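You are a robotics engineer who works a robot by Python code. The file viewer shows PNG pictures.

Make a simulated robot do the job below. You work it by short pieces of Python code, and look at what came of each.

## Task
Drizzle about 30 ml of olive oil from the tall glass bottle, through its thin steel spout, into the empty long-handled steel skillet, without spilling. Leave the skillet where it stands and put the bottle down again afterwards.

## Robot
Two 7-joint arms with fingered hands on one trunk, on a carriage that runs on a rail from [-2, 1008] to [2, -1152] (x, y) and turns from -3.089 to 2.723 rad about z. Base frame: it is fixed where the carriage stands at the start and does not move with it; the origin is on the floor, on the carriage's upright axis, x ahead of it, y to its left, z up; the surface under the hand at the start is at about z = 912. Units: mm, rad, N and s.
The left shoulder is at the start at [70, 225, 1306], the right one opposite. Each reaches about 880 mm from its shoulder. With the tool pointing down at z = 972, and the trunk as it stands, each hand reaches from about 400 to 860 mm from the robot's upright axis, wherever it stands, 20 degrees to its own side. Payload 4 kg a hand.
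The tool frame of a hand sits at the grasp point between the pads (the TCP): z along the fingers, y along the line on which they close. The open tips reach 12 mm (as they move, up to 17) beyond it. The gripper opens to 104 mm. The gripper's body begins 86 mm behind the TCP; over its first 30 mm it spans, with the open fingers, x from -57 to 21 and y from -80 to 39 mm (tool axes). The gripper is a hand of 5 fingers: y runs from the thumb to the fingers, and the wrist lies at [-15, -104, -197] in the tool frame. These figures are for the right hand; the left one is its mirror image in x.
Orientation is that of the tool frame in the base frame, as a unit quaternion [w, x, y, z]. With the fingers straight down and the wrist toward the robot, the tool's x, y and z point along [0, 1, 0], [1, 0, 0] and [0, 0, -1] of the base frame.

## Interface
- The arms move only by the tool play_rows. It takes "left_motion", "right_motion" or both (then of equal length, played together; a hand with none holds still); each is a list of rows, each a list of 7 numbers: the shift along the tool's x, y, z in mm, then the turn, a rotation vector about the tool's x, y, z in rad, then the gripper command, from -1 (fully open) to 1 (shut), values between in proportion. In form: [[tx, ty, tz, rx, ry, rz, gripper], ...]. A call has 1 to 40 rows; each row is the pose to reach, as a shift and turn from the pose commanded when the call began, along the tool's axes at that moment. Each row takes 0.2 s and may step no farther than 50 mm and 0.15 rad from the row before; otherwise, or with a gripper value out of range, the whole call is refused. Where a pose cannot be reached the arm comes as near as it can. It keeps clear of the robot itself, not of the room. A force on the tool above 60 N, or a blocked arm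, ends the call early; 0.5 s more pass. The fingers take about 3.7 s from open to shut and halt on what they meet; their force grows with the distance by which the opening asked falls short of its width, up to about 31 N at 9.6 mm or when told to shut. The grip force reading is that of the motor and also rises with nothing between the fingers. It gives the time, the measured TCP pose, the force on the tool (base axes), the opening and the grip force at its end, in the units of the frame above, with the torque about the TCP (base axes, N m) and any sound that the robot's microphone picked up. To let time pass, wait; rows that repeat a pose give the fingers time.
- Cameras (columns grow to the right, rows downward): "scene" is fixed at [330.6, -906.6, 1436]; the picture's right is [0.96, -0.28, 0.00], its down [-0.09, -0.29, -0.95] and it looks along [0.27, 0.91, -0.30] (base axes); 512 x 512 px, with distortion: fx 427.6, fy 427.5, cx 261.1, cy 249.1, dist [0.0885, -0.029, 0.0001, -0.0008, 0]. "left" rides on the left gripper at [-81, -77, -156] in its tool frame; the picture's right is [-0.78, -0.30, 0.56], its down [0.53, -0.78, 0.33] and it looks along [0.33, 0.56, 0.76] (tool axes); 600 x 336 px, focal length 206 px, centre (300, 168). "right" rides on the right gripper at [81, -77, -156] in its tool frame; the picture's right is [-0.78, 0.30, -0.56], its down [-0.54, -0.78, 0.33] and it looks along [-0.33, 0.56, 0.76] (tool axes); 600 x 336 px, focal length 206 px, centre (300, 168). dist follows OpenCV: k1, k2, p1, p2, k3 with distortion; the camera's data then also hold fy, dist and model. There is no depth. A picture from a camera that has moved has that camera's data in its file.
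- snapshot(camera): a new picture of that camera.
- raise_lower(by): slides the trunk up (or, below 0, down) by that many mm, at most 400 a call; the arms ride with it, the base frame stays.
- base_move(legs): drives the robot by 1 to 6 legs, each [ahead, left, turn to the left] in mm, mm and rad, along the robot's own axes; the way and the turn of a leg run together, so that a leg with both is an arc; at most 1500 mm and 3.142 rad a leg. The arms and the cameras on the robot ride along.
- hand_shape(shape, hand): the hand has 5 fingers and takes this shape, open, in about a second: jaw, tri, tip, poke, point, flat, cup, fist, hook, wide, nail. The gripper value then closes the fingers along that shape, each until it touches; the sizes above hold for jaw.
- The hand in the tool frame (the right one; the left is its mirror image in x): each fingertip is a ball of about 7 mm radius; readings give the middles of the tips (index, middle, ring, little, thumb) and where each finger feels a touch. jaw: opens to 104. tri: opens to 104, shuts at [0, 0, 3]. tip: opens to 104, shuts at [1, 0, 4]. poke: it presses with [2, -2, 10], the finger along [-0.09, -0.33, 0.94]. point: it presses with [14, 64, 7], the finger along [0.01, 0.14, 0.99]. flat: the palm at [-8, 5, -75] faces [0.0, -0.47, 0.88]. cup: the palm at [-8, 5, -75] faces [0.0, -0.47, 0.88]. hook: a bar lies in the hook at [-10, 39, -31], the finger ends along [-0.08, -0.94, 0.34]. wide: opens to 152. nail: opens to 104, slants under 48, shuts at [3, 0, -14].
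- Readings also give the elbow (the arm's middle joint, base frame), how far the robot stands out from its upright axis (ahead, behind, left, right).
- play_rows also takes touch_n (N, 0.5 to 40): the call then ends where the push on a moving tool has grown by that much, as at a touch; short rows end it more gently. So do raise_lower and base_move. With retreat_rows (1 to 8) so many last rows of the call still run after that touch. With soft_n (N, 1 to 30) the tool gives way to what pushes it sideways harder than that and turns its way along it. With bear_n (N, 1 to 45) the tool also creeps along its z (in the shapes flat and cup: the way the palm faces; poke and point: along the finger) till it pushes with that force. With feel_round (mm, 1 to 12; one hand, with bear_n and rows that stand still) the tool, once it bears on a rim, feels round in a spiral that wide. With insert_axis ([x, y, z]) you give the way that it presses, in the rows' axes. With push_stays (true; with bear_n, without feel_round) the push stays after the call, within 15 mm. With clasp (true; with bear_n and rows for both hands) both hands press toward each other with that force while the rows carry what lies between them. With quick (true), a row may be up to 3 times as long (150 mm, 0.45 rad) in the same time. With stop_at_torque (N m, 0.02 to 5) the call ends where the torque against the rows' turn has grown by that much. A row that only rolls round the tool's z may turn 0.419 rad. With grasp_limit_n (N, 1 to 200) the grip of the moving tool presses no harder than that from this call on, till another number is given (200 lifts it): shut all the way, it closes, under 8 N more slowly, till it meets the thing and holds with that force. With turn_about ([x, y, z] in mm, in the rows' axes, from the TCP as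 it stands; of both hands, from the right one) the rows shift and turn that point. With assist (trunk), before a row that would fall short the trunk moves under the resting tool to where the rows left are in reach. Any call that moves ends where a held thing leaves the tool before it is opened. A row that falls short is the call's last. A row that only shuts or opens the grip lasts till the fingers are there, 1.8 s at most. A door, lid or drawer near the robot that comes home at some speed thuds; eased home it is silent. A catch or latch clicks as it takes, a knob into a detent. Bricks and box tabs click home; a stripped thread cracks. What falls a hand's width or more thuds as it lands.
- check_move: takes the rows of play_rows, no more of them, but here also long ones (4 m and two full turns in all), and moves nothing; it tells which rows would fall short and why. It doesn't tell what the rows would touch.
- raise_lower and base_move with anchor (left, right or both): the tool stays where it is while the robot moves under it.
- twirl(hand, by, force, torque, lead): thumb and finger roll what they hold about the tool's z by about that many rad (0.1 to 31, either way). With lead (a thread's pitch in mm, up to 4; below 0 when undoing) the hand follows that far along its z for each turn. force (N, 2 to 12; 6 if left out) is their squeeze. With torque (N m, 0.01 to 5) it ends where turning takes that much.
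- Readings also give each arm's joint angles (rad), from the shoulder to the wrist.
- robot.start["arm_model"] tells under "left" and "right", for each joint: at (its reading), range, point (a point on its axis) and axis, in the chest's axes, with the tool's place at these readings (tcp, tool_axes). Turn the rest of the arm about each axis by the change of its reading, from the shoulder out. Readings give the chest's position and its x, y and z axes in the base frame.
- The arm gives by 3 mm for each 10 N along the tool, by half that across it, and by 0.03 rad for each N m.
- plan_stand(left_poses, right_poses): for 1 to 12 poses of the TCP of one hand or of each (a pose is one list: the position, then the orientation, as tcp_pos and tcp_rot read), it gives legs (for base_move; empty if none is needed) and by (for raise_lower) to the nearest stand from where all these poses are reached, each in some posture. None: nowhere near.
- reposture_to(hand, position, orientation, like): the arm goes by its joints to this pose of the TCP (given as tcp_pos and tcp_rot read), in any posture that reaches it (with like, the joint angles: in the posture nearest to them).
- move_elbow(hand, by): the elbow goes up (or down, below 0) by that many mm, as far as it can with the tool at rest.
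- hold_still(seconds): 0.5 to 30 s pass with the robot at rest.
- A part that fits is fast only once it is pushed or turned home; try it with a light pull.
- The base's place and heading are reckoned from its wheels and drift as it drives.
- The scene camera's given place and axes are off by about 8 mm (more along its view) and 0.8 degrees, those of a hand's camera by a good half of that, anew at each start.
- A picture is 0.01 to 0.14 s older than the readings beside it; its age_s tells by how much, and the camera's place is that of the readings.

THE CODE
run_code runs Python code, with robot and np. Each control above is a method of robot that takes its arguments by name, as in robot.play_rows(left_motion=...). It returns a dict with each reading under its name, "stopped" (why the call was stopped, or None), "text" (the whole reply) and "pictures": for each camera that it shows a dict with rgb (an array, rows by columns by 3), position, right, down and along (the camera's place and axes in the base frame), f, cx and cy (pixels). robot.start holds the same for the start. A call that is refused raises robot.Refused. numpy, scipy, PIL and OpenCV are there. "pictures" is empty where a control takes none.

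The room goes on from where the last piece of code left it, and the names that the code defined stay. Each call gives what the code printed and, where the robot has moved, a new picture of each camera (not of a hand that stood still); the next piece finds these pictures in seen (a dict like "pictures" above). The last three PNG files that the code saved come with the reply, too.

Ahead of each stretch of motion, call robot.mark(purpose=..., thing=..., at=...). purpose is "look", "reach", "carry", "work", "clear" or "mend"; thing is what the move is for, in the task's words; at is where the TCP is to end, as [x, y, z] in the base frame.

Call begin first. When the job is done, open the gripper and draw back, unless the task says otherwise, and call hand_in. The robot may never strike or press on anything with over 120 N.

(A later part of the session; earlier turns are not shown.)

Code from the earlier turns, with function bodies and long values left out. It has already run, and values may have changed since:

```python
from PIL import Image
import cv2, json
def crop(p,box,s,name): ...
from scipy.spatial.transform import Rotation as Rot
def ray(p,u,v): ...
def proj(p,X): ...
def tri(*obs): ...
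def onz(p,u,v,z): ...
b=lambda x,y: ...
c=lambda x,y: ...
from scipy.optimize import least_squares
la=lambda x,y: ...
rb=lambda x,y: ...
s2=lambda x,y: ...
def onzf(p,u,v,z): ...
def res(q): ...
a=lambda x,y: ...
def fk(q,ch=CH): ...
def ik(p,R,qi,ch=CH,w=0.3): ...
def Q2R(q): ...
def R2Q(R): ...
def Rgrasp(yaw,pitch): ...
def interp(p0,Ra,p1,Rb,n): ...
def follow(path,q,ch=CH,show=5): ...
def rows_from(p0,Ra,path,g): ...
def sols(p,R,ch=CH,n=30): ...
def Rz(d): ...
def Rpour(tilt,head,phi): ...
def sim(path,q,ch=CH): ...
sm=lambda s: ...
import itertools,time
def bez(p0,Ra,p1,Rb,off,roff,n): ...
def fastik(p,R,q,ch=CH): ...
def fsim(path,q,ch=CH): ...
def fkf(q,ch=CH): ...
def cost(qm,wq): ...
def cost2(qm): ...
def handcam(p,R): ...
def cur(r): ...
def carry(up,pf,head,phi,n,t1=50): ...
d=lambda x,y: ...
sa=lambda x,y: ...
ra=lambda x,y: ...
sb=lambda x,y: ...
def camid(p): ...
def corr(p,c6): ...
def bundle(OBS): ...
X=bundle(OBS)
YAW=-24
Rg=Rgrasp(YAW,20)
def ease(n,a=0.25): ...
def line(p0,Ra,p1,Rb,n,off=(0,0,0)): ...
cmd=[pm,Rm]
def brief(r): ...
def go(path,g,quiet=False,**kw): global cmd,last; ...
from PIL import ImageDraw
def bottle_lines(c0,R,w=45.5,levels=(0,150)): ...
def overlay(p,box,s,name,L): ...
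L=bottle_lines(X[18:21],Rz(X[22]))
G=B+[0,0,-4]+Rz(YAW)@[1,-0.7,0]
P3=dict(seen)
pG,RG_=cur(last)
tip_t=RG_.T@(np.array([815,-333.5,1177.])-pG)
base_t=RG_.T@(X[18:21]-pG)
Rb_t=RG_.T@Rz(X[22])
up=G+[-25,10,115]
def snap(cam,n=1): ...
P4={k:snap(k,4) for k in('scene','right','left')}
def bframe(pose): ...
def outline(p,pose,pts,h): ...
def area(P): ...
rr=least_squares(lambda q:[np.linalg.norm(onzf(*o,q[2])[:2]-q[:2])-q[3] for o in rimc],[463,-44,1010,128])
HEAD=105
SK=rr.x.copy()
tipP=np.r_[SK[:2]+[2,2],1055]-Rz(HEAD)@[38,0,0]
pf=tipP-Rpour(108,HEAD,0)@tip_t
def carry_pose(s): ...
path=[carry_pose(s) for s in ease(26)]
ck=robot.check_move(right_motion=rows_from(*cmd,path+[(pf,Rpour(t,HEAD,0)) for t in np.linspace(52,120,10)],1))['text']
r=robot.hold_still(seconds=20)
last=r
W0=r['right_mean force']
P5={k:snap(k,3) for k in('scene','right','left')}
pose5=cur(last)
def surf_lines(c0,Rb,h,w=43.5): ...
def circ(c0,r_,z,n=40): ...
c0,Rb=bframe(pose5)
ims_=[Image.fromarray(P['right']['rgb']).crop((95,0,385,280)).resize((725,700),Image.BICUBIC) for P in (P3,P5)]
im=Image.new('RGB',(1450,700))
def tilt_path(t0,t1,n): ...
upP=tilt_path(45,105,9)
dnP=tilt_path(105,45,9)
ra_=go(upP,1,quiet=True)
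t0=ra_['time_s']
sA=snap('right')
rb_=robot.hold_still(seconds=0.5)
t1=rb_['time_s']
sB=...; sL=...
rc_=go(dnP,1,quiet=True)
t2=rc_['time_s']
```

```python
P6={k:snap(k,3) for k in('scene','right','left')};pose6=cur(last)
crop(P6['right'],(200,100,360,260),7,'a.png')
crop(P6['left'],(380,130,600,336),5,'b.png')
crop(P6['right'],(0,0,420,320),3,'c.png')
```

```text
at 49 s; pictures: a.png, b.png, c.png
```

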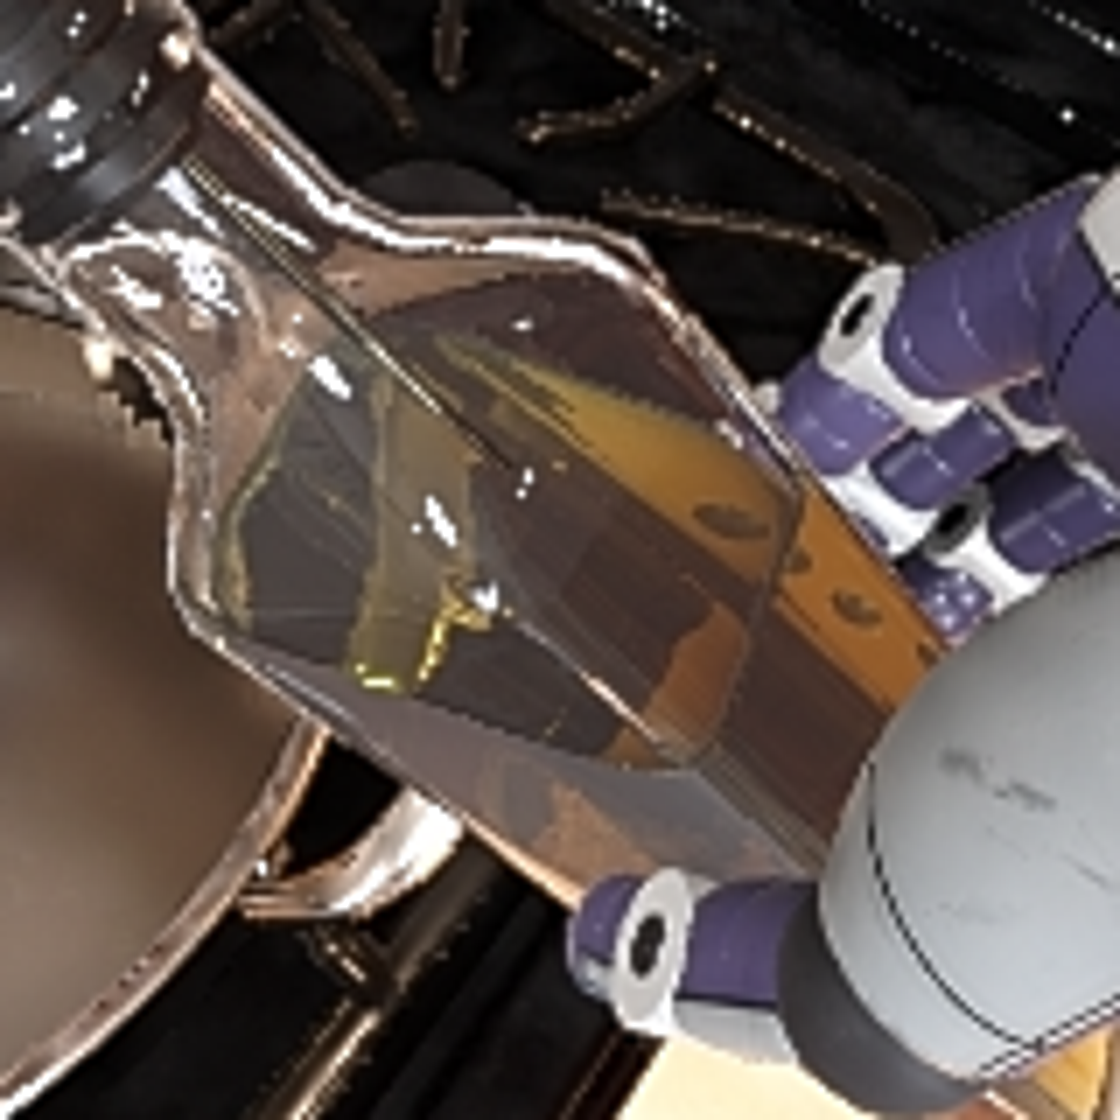

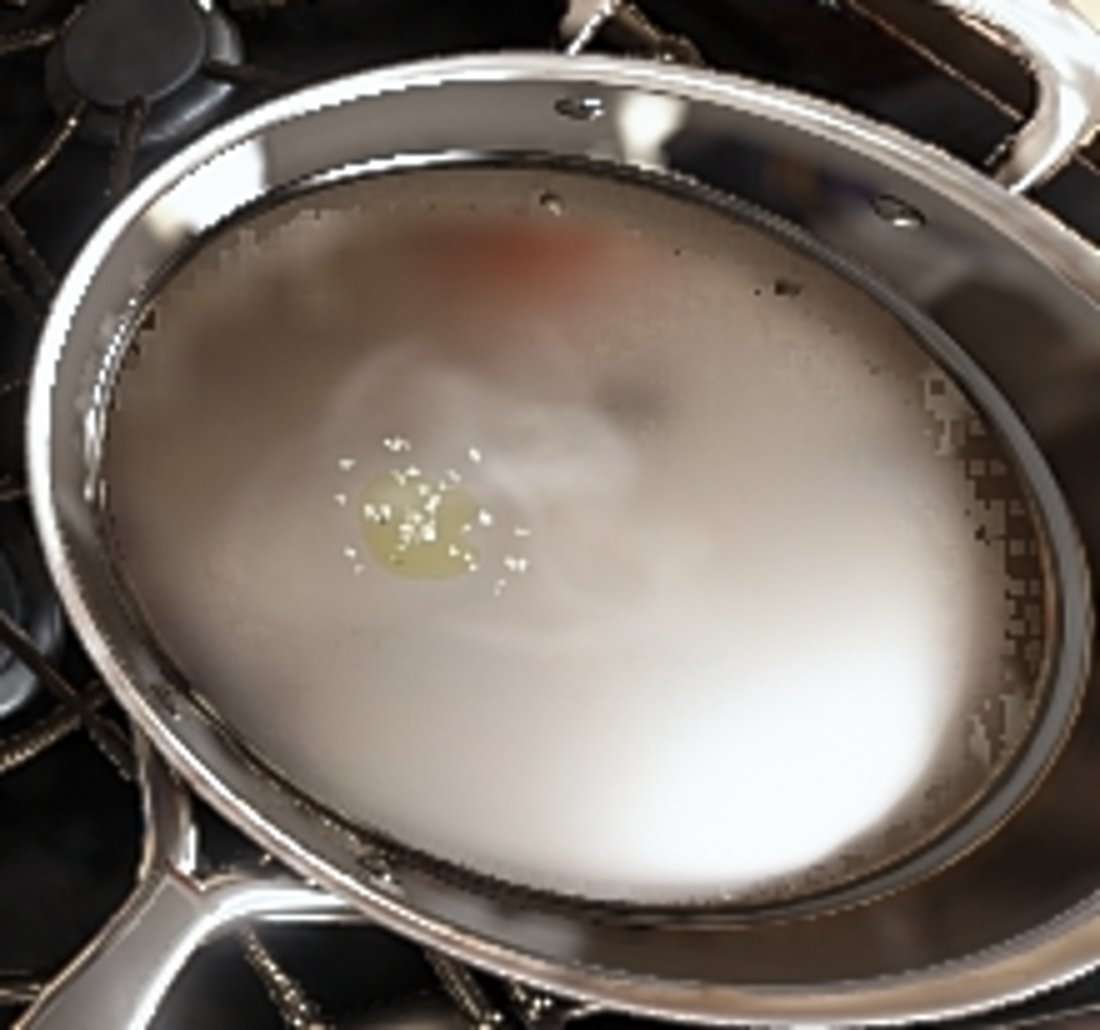

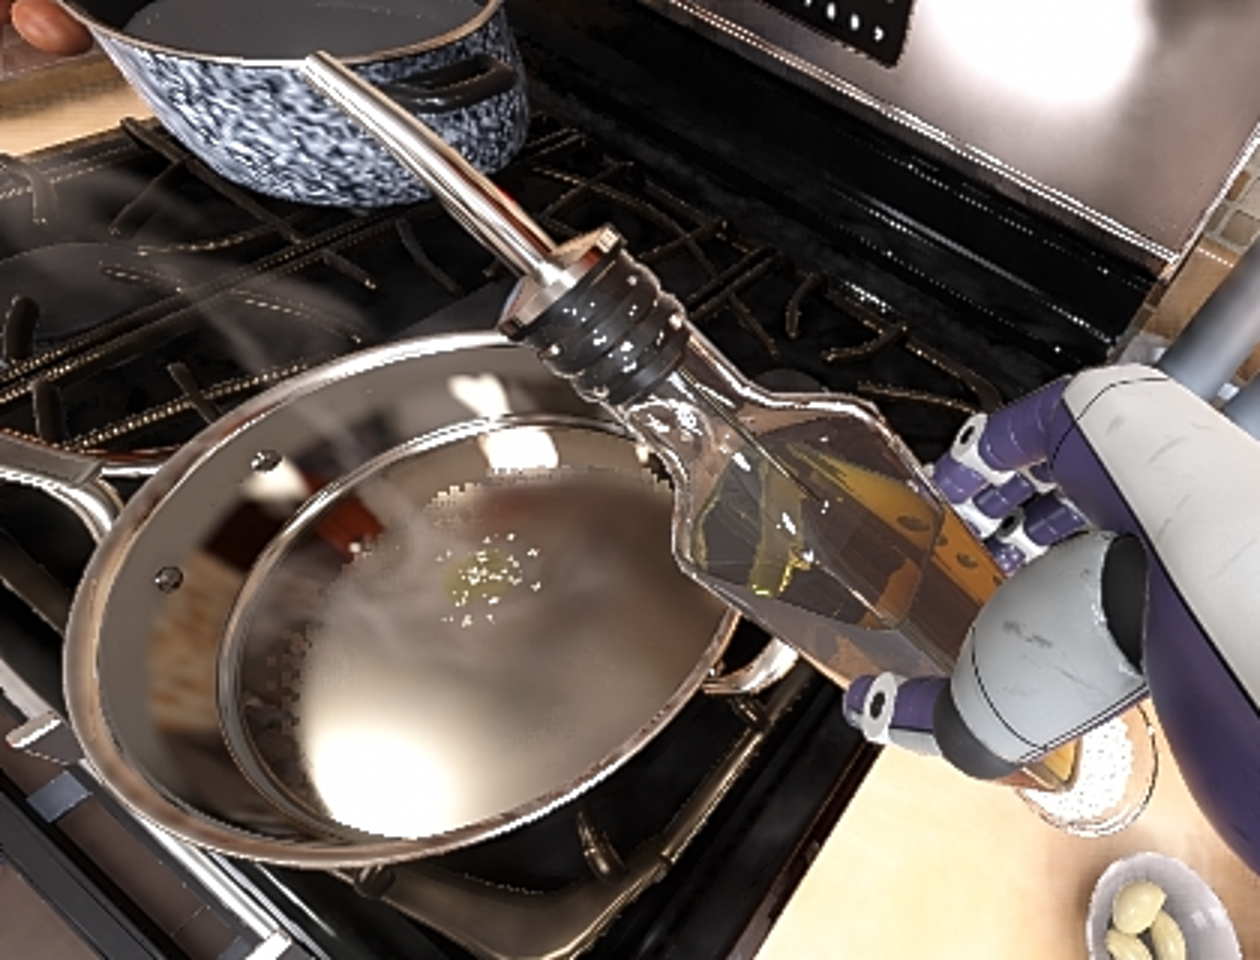

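```python
# hand camera in the tool frame (with fitted mount error)
cc=corr(P3['right'],X[12:18])
CT=dict(position=RG_.T@(cc['position']-pG),right=RG_.T@cc['right'],down=RG_.T@cc['down'],along=RG_.T@cc['along'],f=cc['f'],cx=cc['cx'],cy=cc['cy'])
def b2t(Pb,d6): return (np.atleast_2d(Pb)@Rb_t.T+base_t)@Rot.from_rotvec(d6[:3]).as_matrix().T+d6[3:]
def anchor(uv,Pb):
    o,dv=ray(CT,*uv);Pt=b2t(Pb,np.zeros(6))[0];Pt=o+dv*((Pt-o)@dv);return Rb_t.T@(Pt-base_t)
# volume model
gx=np.arange(-21.25,21.5,.5);GX,GY=np.meshgrid(gx,gx[::2]);vox=[]
for h in np.arange(6.5,202,1.):
    s=sm((h-158)/26);a_=21.5+(10-21.5)*s;rc_r=3+(10-3)*s
    dx=np.maximum(abs(GX)-(a_-rc_r),0);dy=np.maximum(abs(GY)-(a_-rc_r),0);m_=dx**2+dy**2<=rc_r**2
    vox.append(np.c_[GX[m_],GY[m_],np.full(m_.sum(),h)])
vox=np.concatenate(vox);print('capacity',len(vox)*.5/1000)
def vol(n,Pb): return np.clip((Pb@n-vox@n)/1.0+.5,0,1).sum()*.5/1000
print('start',vol(np.array([0,0,1.]),np.array([0,0,145.])))
def face_img(p,d6,h0=70,h1=170,s=8):
    hs=np.arange(h0,h1,1/s);ys=np.arange(-24,24,1/s);H,Y=np.meshgrid(hs,ys)
    uv=proj(CT,b2t(np.c_[np.full(H.size,-21.5),Y.ravel(),H.ravel()],d6)).astype(np.float32)
    return cv2.remap(p['rgb'],uv[:,0].reshape(H.shape),uv[:,1].reshape(H.shape),cv2.INTER_CUBIC)
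FE={'tip':((112,16.5),(4,0,260),7),'capL':((171,99),(-7.7,11.7,218),7),'capR':((203,73),(7.7,-11.7,218),7),'shR':((287,135),(-19,-21,160),8),'shL':((225,180),(19,21,160),8),'bot':((357,263),(-21,21,0),7)}
FP={k:anchor(v[0],v[1]) for k,v in FE.items()};print(FP)
def gm(p):
    g=cv2.resize(p['rgb'][:300,80:400],None,fx=5,fy=5,interpolation=cv2.INTER_CUBIC).astype(np.float32)
    return cv2.GaussianBlur(g,(0,0),3)
def track(ref,p,uv0):
    A_,B_=gm(ref),gm(p);out={}
    for k,(u,v) in uv0.items():
        r_=FE[k][2]*5;x,y=int(round((u-80)*5+2)),int(round(v*5+2));T=A_[max(y-r_,0):y+r_+1,x-r_:x+r_+1];m_=60 if k in('tip','capL','capR') else 30
        y0=max(y-r_-m_,0);x0=max(x-r_-m_,0);M=cv2.matchTemplate(B_[y0:y+r_+m_+1,x0:x+r_+m_+1],T,cv2.TM_CCOEFF_NORMED)
        _,sc_,_,l=cv2.minMaxLoc(M);out[k]=(u+(l[0]+x0-(x-r_))/5,v+(l[1]+y0-max(y-r_,0))/5,sc_)
    return out
def fit6(tr):
    ks=[k for k in tr if tr[k][2]>0.6]
    f=lambda d6:np.r_[((proj(CT,b2t([FP[k] for k in ks],d6))-[tr[k][:2] for k in ks])/0.4).ravel(),d6[:3]/0.05,d6[3:]/1.0]
    r=least_squares(f,np.zeros(6),loss='soft_l1');return r.x,r.cost
UV0={k:v[0] for k,v in FE.items()}
strips=[]
for nm,p in (('A',sA),('B',sB),('P4',P4['right']),('P5',P5['right']),('P6',P6['right'])):
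    tr=track(sA,p,UV0);d6,cst=fit6(tr);print(nm,np.degrees(d6[:3]),d6[3:],round(cst,1),{k:np.round(v,1).tolist() for k,v in tr.items()})
    strips.append(face_img(p,d6,s=6))
def strip_png(strips,name,h0=70,h1=170,s=6,cols=2):
    out=[]
    for st in strips:
        im=Image.fromarray(st);dr=ImageDraw.Draw(im)
        for h in range(h0,h1,5):
            dr.line([((h-h0)*s,0),((h-h0)*s,14 if h%10==0 else 7)],fill=(0,255,255))
            if h%10==0:dr.text(((h-h0)*s+2,14),str(h),fill=(0,255,255))
        out.append(np.array(im))
    while len(out)%cols: out.append(out[0]*0)
    Image.fromarray(np.vstack([np.hstack(out[i:i+cols]) for i in range(0,len(out),cols)])).save(name)
strip_png(strips,'a.png')
```

```text
capacity 311.834
start 255.899
{'tip': array([  3.31,  -1.21, 259.54]), 'capL': array([ -5.46,  15.33, 221.07]), 'capR': array([  2.44, -18.1 , 219.55]), 'shR': array([-19.12, -19.54, 157.68]), 'shL': array([ 19.65,  20.34, 162.  ]), 'bot': array([-18.05,  18.61,   1.93])}
A [-0.01 -0.    0.  ] [0.01 0.02 0.02] 0.0 {'tip': [112.0, 16.5, 1.0], 'capL': [171.0, 99.0, 1.0], 'capR': [203.0, 73.0, 1.0], 'shR': [287.0, 135.0, 1.0], 'shL': [225.0, 180.0, 1.0], 'bot': [357.0, 263.0, 1.0]}
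B [-0.28  0.04 -0.85] [-0.39  0.03  0.17] 5.3 {'tip': [108.0, 19.5, 1.0], 'capL': [170.2, 102.0, 1.0], 'capR': [202.0, 75.6, 0.8], 'shR': [287.0, 136.0, 1.0], 'shL': [224.6, 181.0, 1.0], 'bot': [357.4, 261.8, 0.9]}
P4 [-5.3  -2.34  2.82] [ 2.61  1.34 -0.33] 4.5 {'tip': [110.6, 16.3, 0.8], 'capL': [171.2, 104.6, 0.4], 'capR': [196.8, 84.0, 0.6], 'shR': [293.0, 133.2, 0.5], 'shL': [222.2, 174.0, 0.7], 'bot': [356.2, 257.0, 0.5]}
P5 [13.03  1.26 -4.38] [ 1.47 -0.24  2.42] 7.3 {'tip': [111.8, 14.3, 0.7], 'capL': [174.8, 100.6, 0.6], 'capR': [198.4, 75.4, 0.6], 'shR': [285.4, 141.0, 0.5], 'shL': [231.0, 174.6, 0.5], 'bot': [356.8, 259.4, 0.7]}
P6 [ 8.57  1.77 -6.53] [-0.62 -1.4   1.11] 5.4 {'tip': [100.4, 20.3, 0.6], 'capL': [172.0, 106.8, 0.6], 'capR': [195.4, 80.4, 0.6], 'shR': [283.0, 141.0, 0.3], 'shL': [231.0, 176.4, 0.6], 'bot': [357.8, 257.0, 0.6]}
at 49 s; pictures: a.png
```

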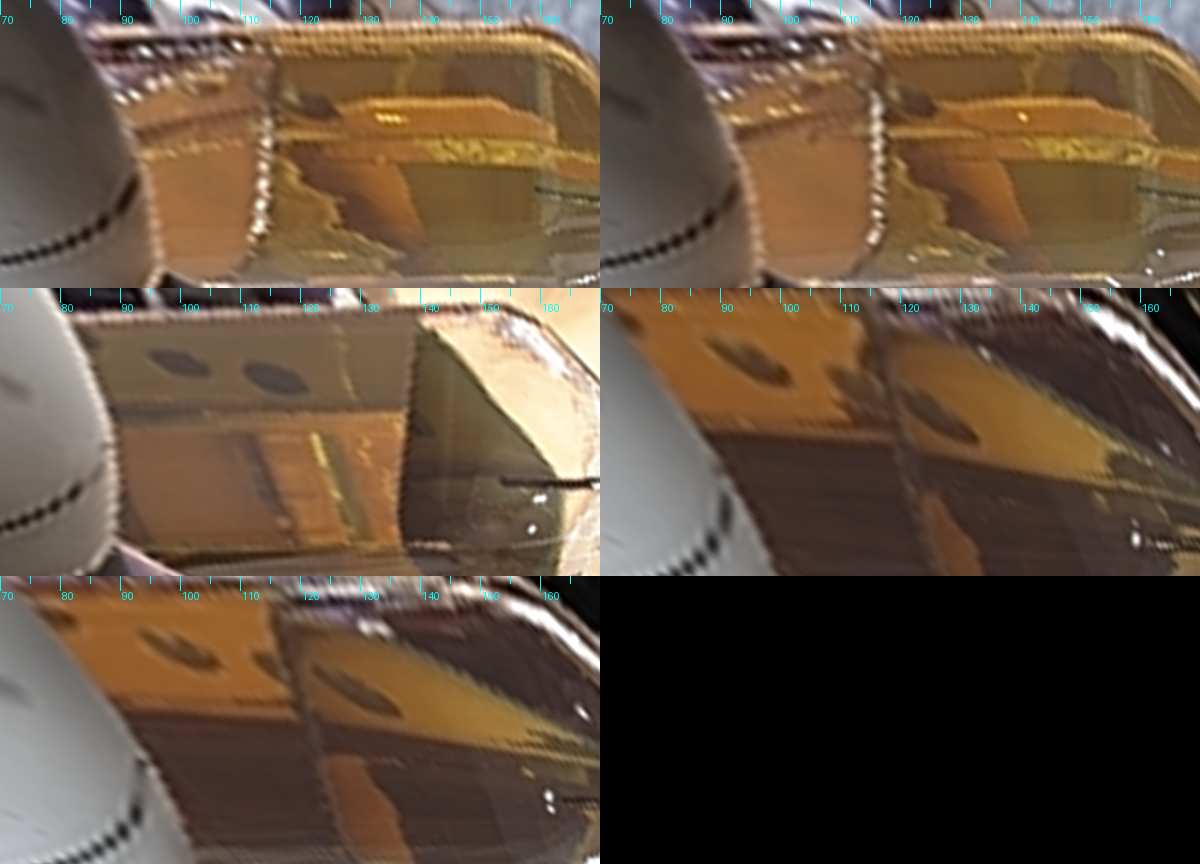

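```python
UV5={'tip':(112.6,14.8),'capL':(171.2,98.2),'capR':(203.4,72.2),'shR':(287,135),'shL':(225,180),'bot':(357,263)}
d5,_=fit6({k:(*v,1) for k,v in UV5.items()});print(np.degrees(d5[:3]),d5[3:])
tr=track(P5['right'],P6['right'],UV5);d6_,cst=fit6(tr);print(np.degrees(d6_[:3]),d6_[3:],cst,{k:np.round(v,1).tolist() for k,v in tr.items()})
strip_png([face_img(P5['right'],d5,s=8),face_img(P6['right'],d6_,s=8),face_img(P4['right'],np.zeros(6),s=8)],'a.png',s=8,cols=1)
def nvec(pose,d6): return (pose[1]@Rot.from_rotvec(d6[:3]).as_matrix()@Rb_t).T@[0,0,1]
def campose(p):
    M=np.c_[p['right'],p['down'],p['along']];M0=RG_.T@np.c_[P3['right']['right'],P3['right']['down'],P3['right']['along']]
    return None,Rot.from_matrix(M@M0.T).as_matrix()
dB,_=fit6(track(sA,sB,UV0))
for nm,p,d6,h in (('A',sA,np.zeros(6),114),('B',sB,dB,116.2)):
    n=nvec(campose(p),d6);print(nm,np.degrees(np.arccos(n[2])),vol(n,np.array([-21.5,0,h])))
for p,d6 in ((P5['right'],d5),(P6['right'],d6_)):
    n=nvec(campose(p),d6);print(np.degrees(np.arccos(n[2])),[(h,round(vol(n,np.array([-21.5,0,h])),1)) for h in range(118,127,2)])
print(onz(corr(P6['left'],X[6:12]),380+358/5,130+520/5,945),onz(corr(P6['left'],X[6:12]),380+485/5,130+520/5,945))
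```

```text
[0.24 0.21 0.05] [ 0.12 -0.12 -0.18]
[ 0.4   0.35 -2.13] [-0.54 -0.24 -0.4 ] 6.315252774837484 {'tip': [103.8, 20.0, 0.9], 'capL': [168.6, 103.6, 0.9], 'capR': [200.6, 76.8, 1.0], 'shR': [286.8, 137.0, 1.0], 'shL': [225.2, 183.6, 1.0], 'bot': [358.2, 260.0, 1.0]}
A 104.67041172506818 246.5886735372282
B 104.70153960717514 243.75060600982272
44.246062062118234 [(118, np.float64(244.7)), (120, np.float64(248.4)), (122, np.float64(252.0)), (124, np.float64(255.6)), (126, np.float64(259.0))]
44.328994485466595 [(118, np.float64(244.8)), (120, np.float64(248.5)), (122, np.float64(252.1)), (124, np.float64(255.6)), (126, np.float64(259.1))]
[459.9 -16.7 945. ] [445.9 -47.9 945. ]
at 49 s; pictures: a.png
```

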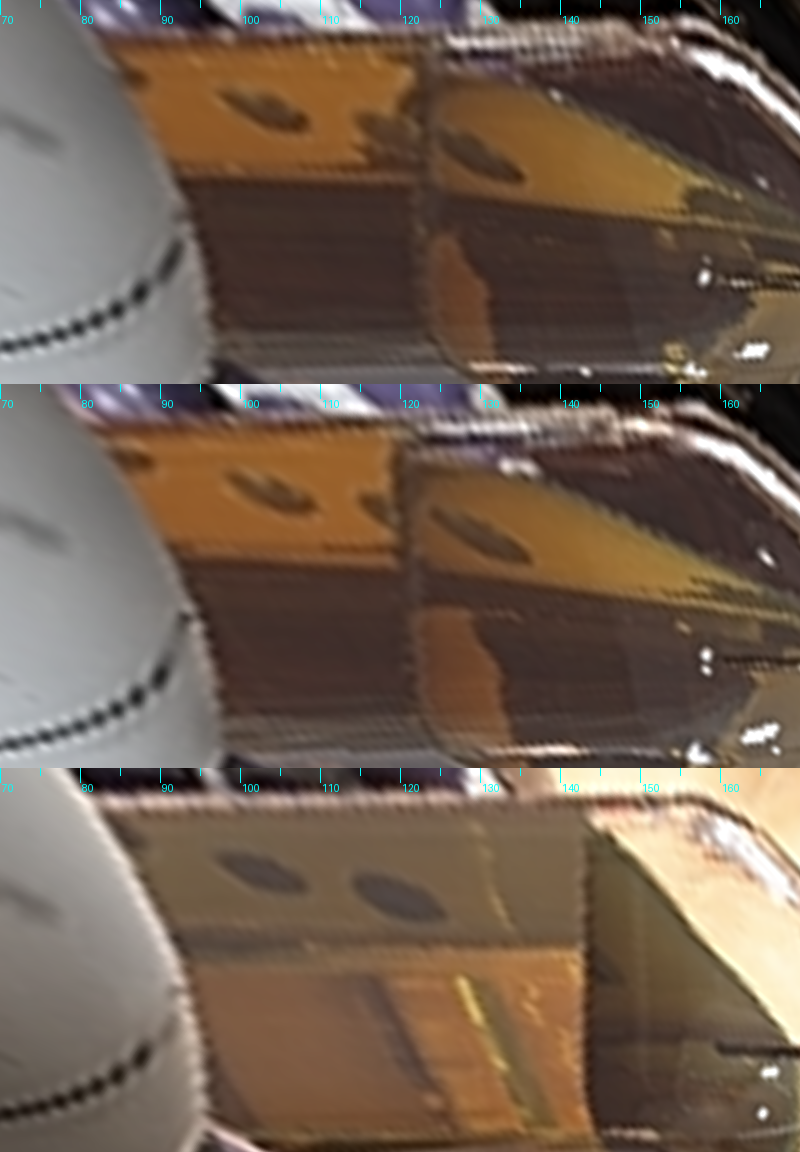

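```python
from scipy.ndimage import gaussian_filter1d as gf
_gmc={}
_gm0=gm
def gm(p):
    if p is sA:
        if 'A' not in _gmc:_gmc['A']=_gm0(p)
        return _gmc['A']
    return _gm0(p)
def edge(p,d6,lo,hi):
    n=nvec(campose(p),d6);hs=np.arange(98,158,.2);ys=np.arange(-9,13,.5);H,Y=np.meshgrid(hs,ys)
    H=H-n[1]/n[2]*Y
    uv=proj(CT,b2t(np.c_[np.full(H.size,-21.5),Y.ravel(),H.ravel()],d6)).astype(np.float32)
    I=cv2.remap(p['rgb'],uv[:,0].reshape(H.shape),uv[:,1].reshape(H.shape),cv2.INTER_CUBIC).astype(float)
    pr=I[...,2].mean(0);rid=gf(pr,3)-gf(pr,15);m=(hs>lo)&(hs<hi);i=np.argmax(np.where(m,rid,-1e9))
    return hs[i],rid[i],vol(n,np.array([-21.5,0,hs[i]])),np.degrees(np.arccos(n[2]))
for p in (sA,sB):
    t=time.time();d6,cst=fit6(track(sA,p,UV0));print(edge(p,d6,103,150),time.time()-t)
```

```text
(np.float64(114.00000000000023), np.float64(39.185755346710295), np.float64(246.5710462091496), np.float64(104.67414929921888)) 0.07825398445129395
(np.float64(116.20000000000026), np.float64(45.779655659595704), np.float64(243.75060600982238), np.float64(104.70153960717514)) 0.06585168838500977
at 49 s; pictures: none, as the robot has not moved
```

```python
robot.mark(purpose="work",thing="drizzle olive oil through the spout into the skillet",at=[float(v) for v in pf.round()])
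LOG=[];FR=[];LF=[];why=None
ra_=go(upP,1,quiet=True);t0=tn=ra_['time_s']
try:
    while True:
        p=snap('right');FR.append(p)
        d6,cst=fit6(track(sA,p,UV0));h,q_,V,tl=edge(p,d6,103,152)
        good=q_>12 and cst<25
        LOG.append((tn-t0,h,q_,V,tl,cst,good,*np.degrees(d6[:3])))
        Gd=np.array([l[:4] for l in LOG if l[6]]);el=tn-t0;wait=1.0
        if np.linalg.norm(d6[:3])>0.14 and good: why='slip';break
        if el>26: why='time';break
        if el>12 and not any(l[6] for l in LOG[-3:]): why='no reading';break
        if len(Gd)>=4:
            k,c_=np.polyfit(Gd[:,0],Gd[:,3],1);rate=max(-k,0.5)
            est=0.5*((3.1+0.7*rate-k*el)+(0.9+246.57-(c_+k*el)))
            left_t=(30.5-est)/rate-1.0
            if left_t<0.3: why='dose %.1f rate %.2f'%(est,rate);break
            if left_t<1.8:
                last=robot.hold_still(seconds=float(max(0.5,left_t-0.15)));tn=last['time_s'];why='dose %.1f rate %.2f +%.1f s'%(est,rate,left_t);break
        if len(LOG)%5==0: LF.append((el,snap('left')))
        last=robot.hold_still(seconds=wait);tn=last['time_s']
finally:
    rc_=go(dnP,1)
print(why,t0,tn);print(np.array(LOG,float))
P7={k:snap(k,3) for k in('scene','right','left')}
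crop(FR[-1],(0,0,420,320),3,'a.png');crop(P7['left'],(380,130,600,336),4,'b.png');crop(P7['right'],(0,0,420,320),3,'c.png')
```

```text
stopped: None
time_s: 78.1
right_tcp_pos: [506.8, -235.8, 1107.3]
right_tcp_rot: [-0.174, 0.593, 0.775, 0.131]
right_wrist_force: [-0.4, -0.5, -5.4]
right_wrist_torque: [0.06, 0.01, -0.03]
right_gripper_width: 34.6
right_finger_force: 31.1
right_shape: jaw
right_fingertips: [[5.5, 25.7, 3.8], [-11.1, 27.3, 4.0], [-28.3, 26.7, 1.3], [-42.7, 39.7, -11.8], [-1.5, -30.5, 2.5]]
right_touch: [[4.6, 21.4, 4.2], [-11.1, 22.4, 4.0], [-27.3, 22.2, 1.2], -, [-2.2, -27.0, 2.6]]
right_joint angles: [1.967, 1.278, -2.115, 2.019, -1.454, 0.616, -2.601]
right_elbow: [181.8, -542.4, 1341.4]
right joints allow a turn about the tool's z of: [5.934, -0.175]
robot x, y, heading: [-0.5, 0.5, 0.002]
chest position: [-0.1, -1.3, 1306.9]
err [-1.18 -1.49 -0.54] [0.002, 0.004, 0.003]
dose 28.3 rate 1.07 +1.0 s 52.3 75.8
[[  0.   119.6   39.08 240.85 104.43   0.33   1.     0.48   0.08  -0.19]
 [  1.5  119.6   44.2  240.41 104.52   0.24   1.     0.34  -0.01  -0.17]
 [  2.9  121.    42.32 239.32 104.39   5.59   1.    -0.15   0.12  -1.12]
 [  4.3  122.2   34.82 237.62 104.42   4.92   1.    -0.14   0.08  -1.11]
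 [  5.7  123.4   33.77 236.51 104.34   5.25   1.     0.01   0.16  -1.16]
 [  7.4  124.4   34.98 234.64 104.45   4.14   1.    -0.17   0.06  -0.99]
 [  8.8  125.6   27.02 232.97 104.46   3.71   1.    -0.27   0.05  -0.94]
 [ 10.3  127.    31.25 231.68 104.36   4.36   1.    -0.26   0.14  -1.1 ]
 [ 11.7  127.8   25.46 230.15 104.44   1.77   1.    -0.12   0.07  -0.74]
 [ 13.1  128.8   22.38 228.94 104.42   2.07   1.     0.19   0.09  -0.81]
 [ 14.8  130.2   18.95 227.19 104.39   2.4    1.     0.07   0.12  -0.79]
 [ 16.2  131.2   27.23 225.66 104.42   2.07   1.     0.19   0.09  -0.81]
 [ 17.7  135.8   10.97 223.96 103.71   7.4    0.    -0.91   0.81  -1.24]
 [ 19.1  137.2    9.63 221.79 103.75   6.37   0.    -0.49   0.77  -1.2 ]
 [ 20.5  137.4   13.38 219.23 104.07   2.73   1.    -0.77   0.44  -0.08]
 [ 22.2  138.6   12.88 217.3  104.11   2.75   1.    -0.74   0.41  -0.09]]
at 78 s; pictures: scene, a.png, b.png, c.png
```

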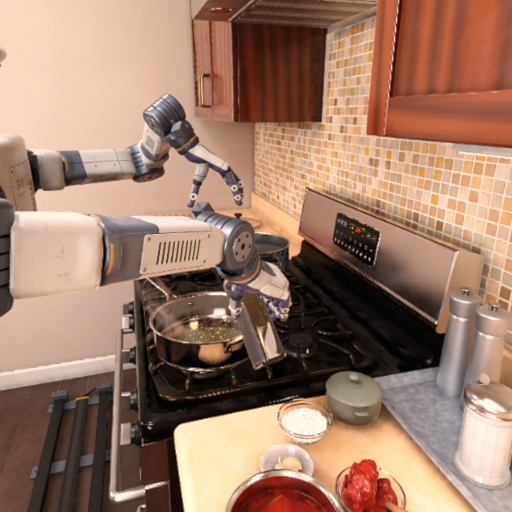

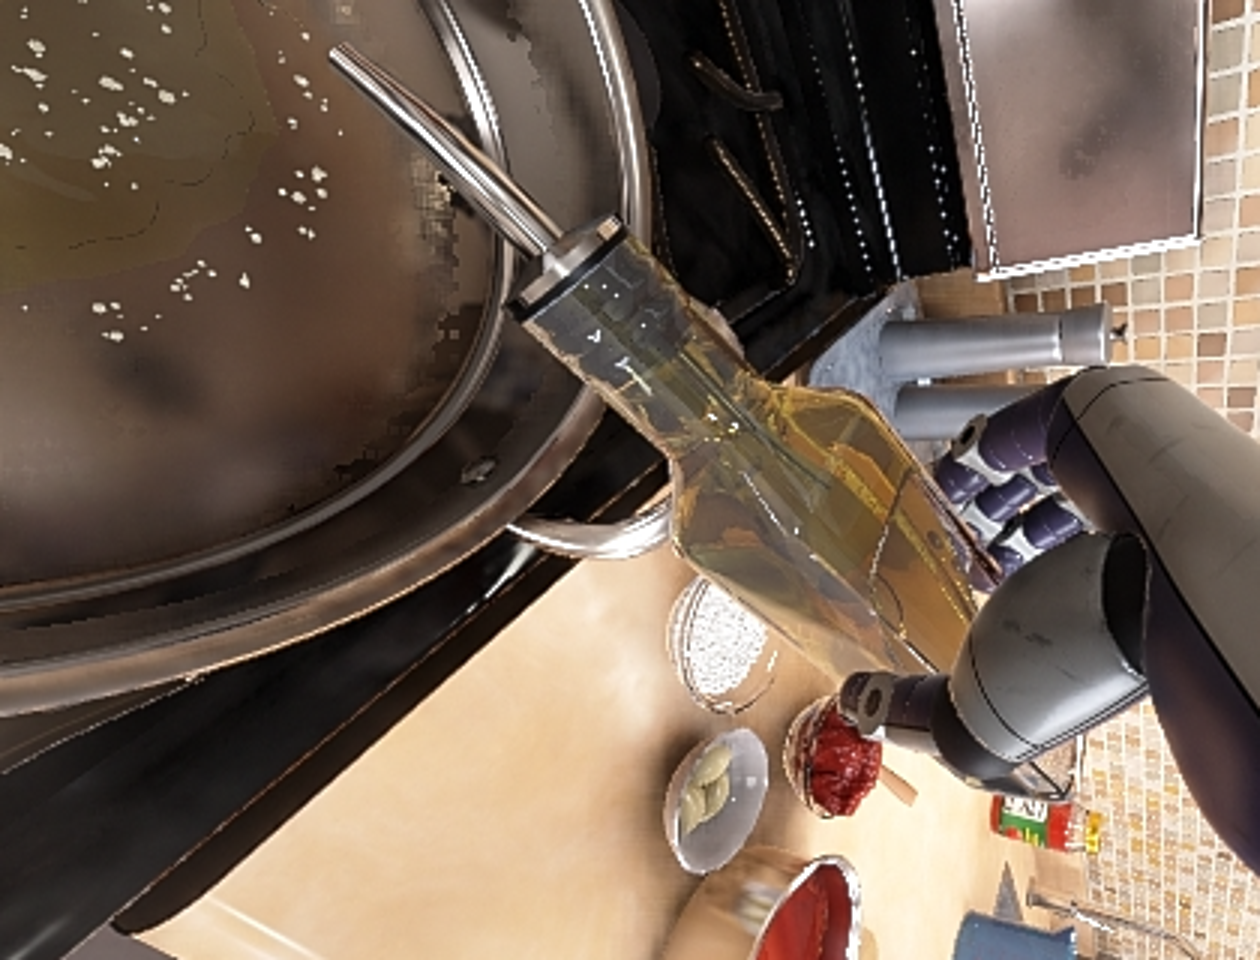

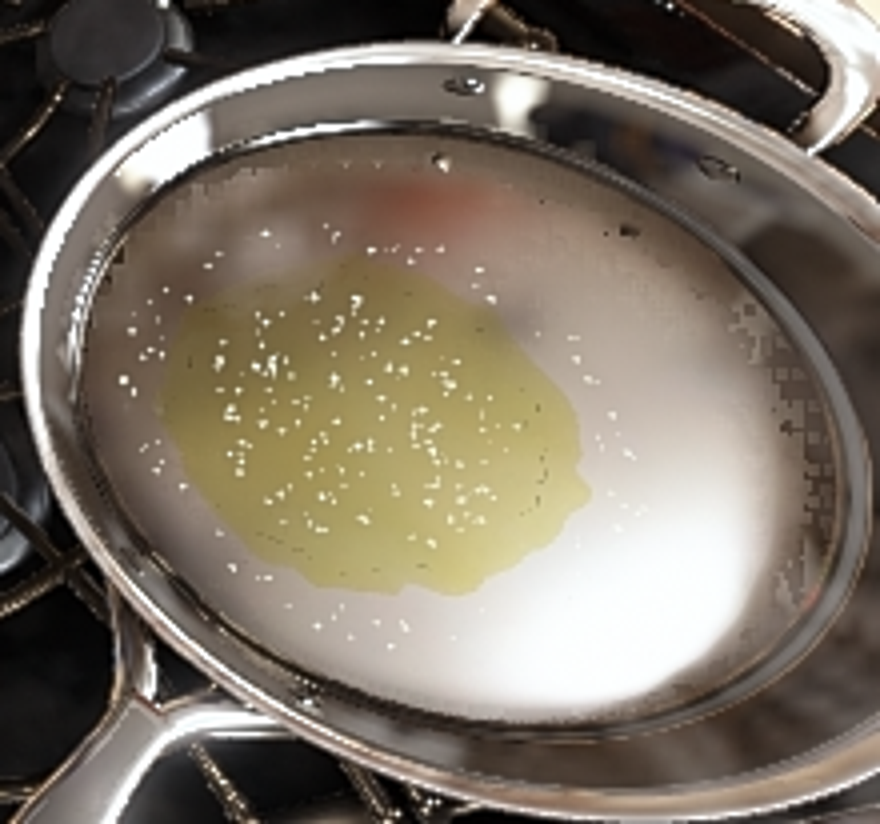

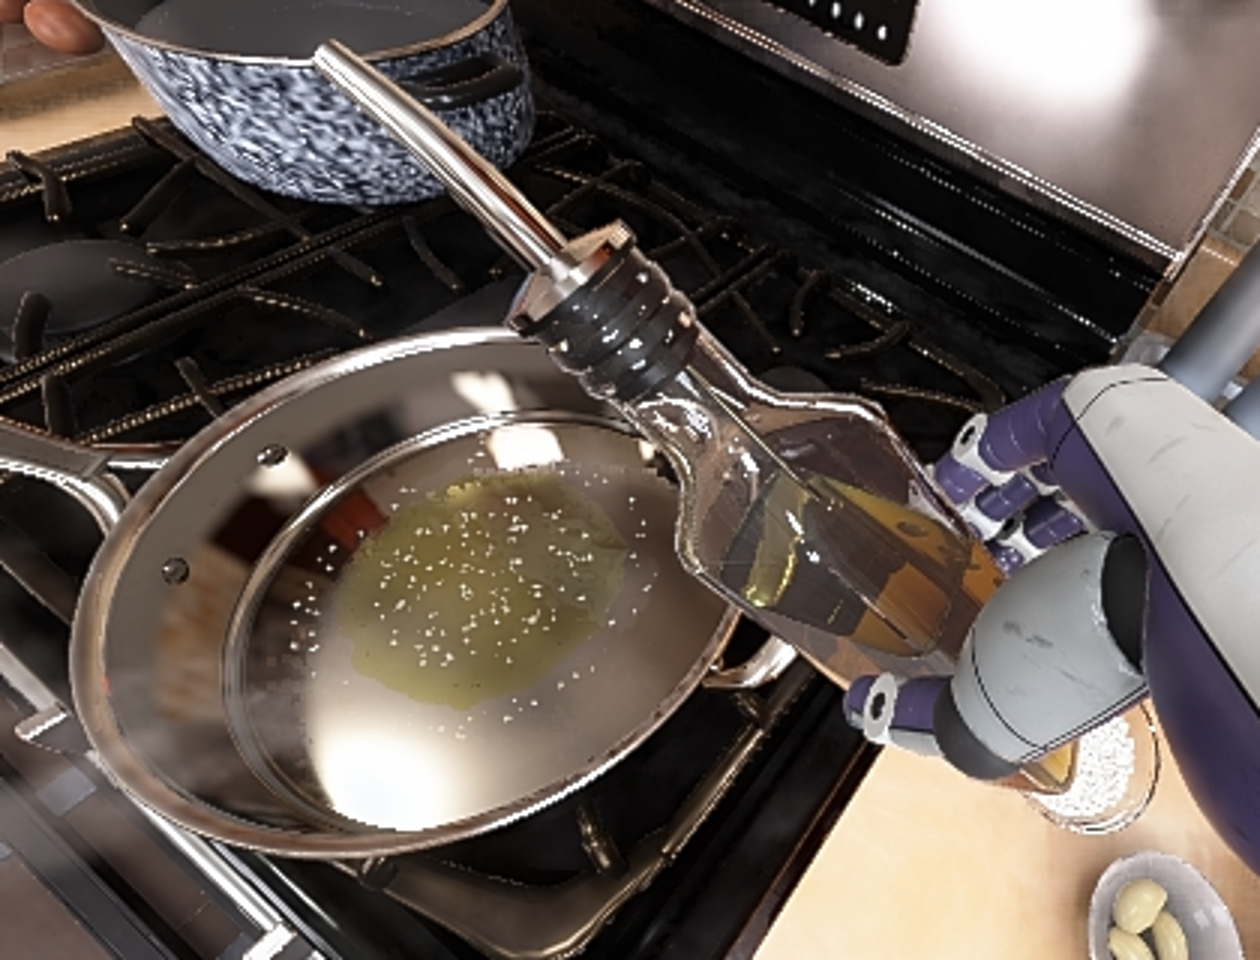

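```python
tr=track(P5['right'],P7['right'],UV5);d7,cst=fit6(tr);print(np.degrees(d7[:3]),d7[3:],cst)
strip_png([face_img(P5['right'],d5,s=8),face_img(P7['right'],d7,s=8)],'a.png',s=8,cols=1)
n=nvec(campose(P7['right']),d7);print(np.degrees(np.arccos(n[2])),[(h,round(float(253.3-vol(n,np.array([-21.5,0,h]))),1)) for h in range(102,113,1)])
cl=corr(P7['left'],X[6:12])
pud=[(162,400),(195,305),(290,285),(360,258),(480,310),(570,410),(590,495),(520,555),(460,595),(400,588),(320,585),(250,550),(190,470)]
print('pool cm2',area(np.array([onzf(cl,380+x/4,130+y/4,945) for x,y in pud]))/100)
last=robot.hold_still(seconds=15);print(W0,last['right_mean force'])
```

```text
[ 0.5   1.09 -1.59] [-0.82 -0.25 -0.21] 8.365160293661283
43.34936431035625 [(102, 39.2), (103, 37.4), (104, 35.5), (105, 33.7), (106, 31.8), (107, 30.0), (108, 28.2), (109, 26.3), (110, 24.5), (111, 22.6), (112, 20.8)]
pool cm2 131.62572823229235
[0.0, -0.03, -5.2] [0.04, -0.02, -4.86]
at 93 s; pictures: scene, a.png
```

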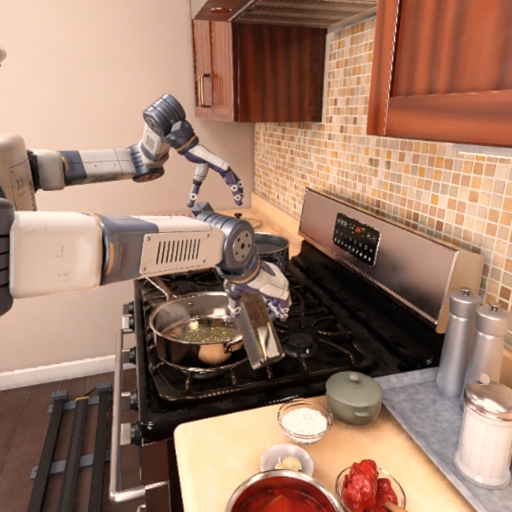

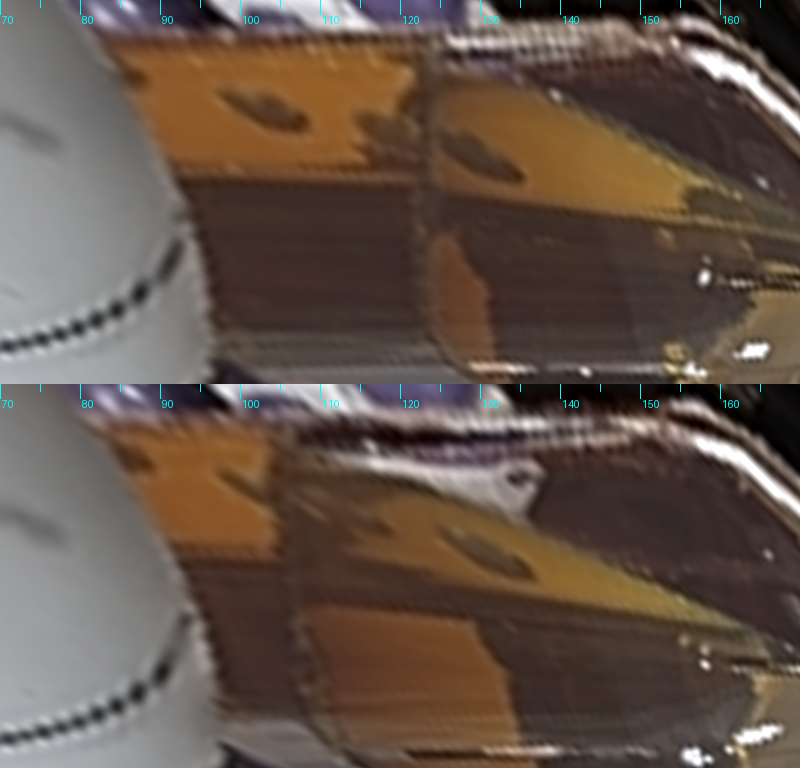

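```python
dR=Rot.from_rotvec(d7[:3]).as_matrix()
Rput=Rg@dR.T;Gput=G-Rz(YAW)@[1,0,0]-Rput@d7[3:]
def back_pose(u):
    s=1-np.clip(u/0.8,0,1);s=np.interp(1-s,np.linspace(0,1,201),np.r_[0,ease(200)]);p,R=carry_pose(1-s)
    w=sm((u-0.68)/0.32)
    return p+(Gput+[0,0,9]-up)*w,R@Rot.from_rotvec(-d7[:3]*s).as_matrix()
path=[back_pose(u) for u in np.linspace(0,1,35)[1:]]
for p,R in path[16::2]:print(p.round(),(p+R@base_t).round())
ck=robot.check_move(right_motion=rows_from(*cmd,path+[(Gput-[0,0,4],Rput)],1))['text'];print(ck[:200])
assert ck.startswith('every row')
robot.mark(purpose="carry",thing="tall glass bottle, back to its place on the tray",at=[float(v) for v in Gput.round()])
r=go(path,1)
P8={k:snap(k,2) for k in('scene','right')}
overlay(corr(P8['scene'],X[:6]),(320,260,490,430),6,'c.png',L)
overlay(corr(P8['right'],X[12:18]),(80,0,420,300),3.5,'b.png',bottle_lines(X[18:21]+[0,0,9],Rz(X[22]),levels=(0,128)))
```

```text
[ 691. -291. 1154.] [ 648. -304. 1065.]
[ 716. -299. 1150.] [ 687. -301. 1056.]
[ 741. -307. 1145.] [ 727. -303. 1047.]
[ 764. -314. 1138.] [ 760. -310. 1039.]
[ 783. -320. 1125.] [ 783. -317. 1026.]
[ 795. -325. 1100.] [ 795. -321. 1001.]
[ 801. -327. 1072.] [ 802. -324.  973.]
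[ 808. -330. 1045.] [ 808. -326.  946.]
[ 811. -332. 1028.] [ 812. -328.  929.]
every row is in reach
right fingertips at the last pose, as now bent (base frame): [[806.0, -358.0, 1016.0], [801.0, -355.0, 1000.0], [792.0, -352.0, 987.0], [771.0, -356.0, 976.0], [828.0, -305.0, 10
stopped: None
time_s: 100.9
right_tcp_pos: [812.9, -330.4, 1025.2]
right_tcp_rot: [0.114, 0.804, -0.183, 0.554]
right_wrist_force: [-0.4, 0.0, -5.7]
right_wrist_torque: [0.0, 0.01, -0.01]
right_gripper_width: 35.0
right_finger_force: 31.1
right_shape: jaw
right_fingertips: [[5.3, 26.0, 4.6], [-11.4, 26.2, 4.0], [-27.3, 25.5, -0.3], [-42.7, 39.7, -11.8], [-0.5, -31.1, 3.1]]
right_touch: [[5.0, 22.6, 3.7], [-10.9, 22.2, 5.0], [-28.7, 21.6, 0.7], -, [0.6, -27.3, 2.9]]
right_joint angles: [1.302, 0.052, -2.042, 0.363, -2.557, 1.302, 0.155]
right_elbow: [396.4, -222.1, 1208.2]
right joints allow a turn about the tool's z of: [6.283, -1.047]
robot x, y, heading: [-0.5, 0.5, 0.002]
chest position: [0.9, -0.3, 1309.6]
err [ 0.85  1.39 -0.49] [-0.003, 0.002, 0.003]
at 101 s; pictures: scene, right, c.png, b.png
```

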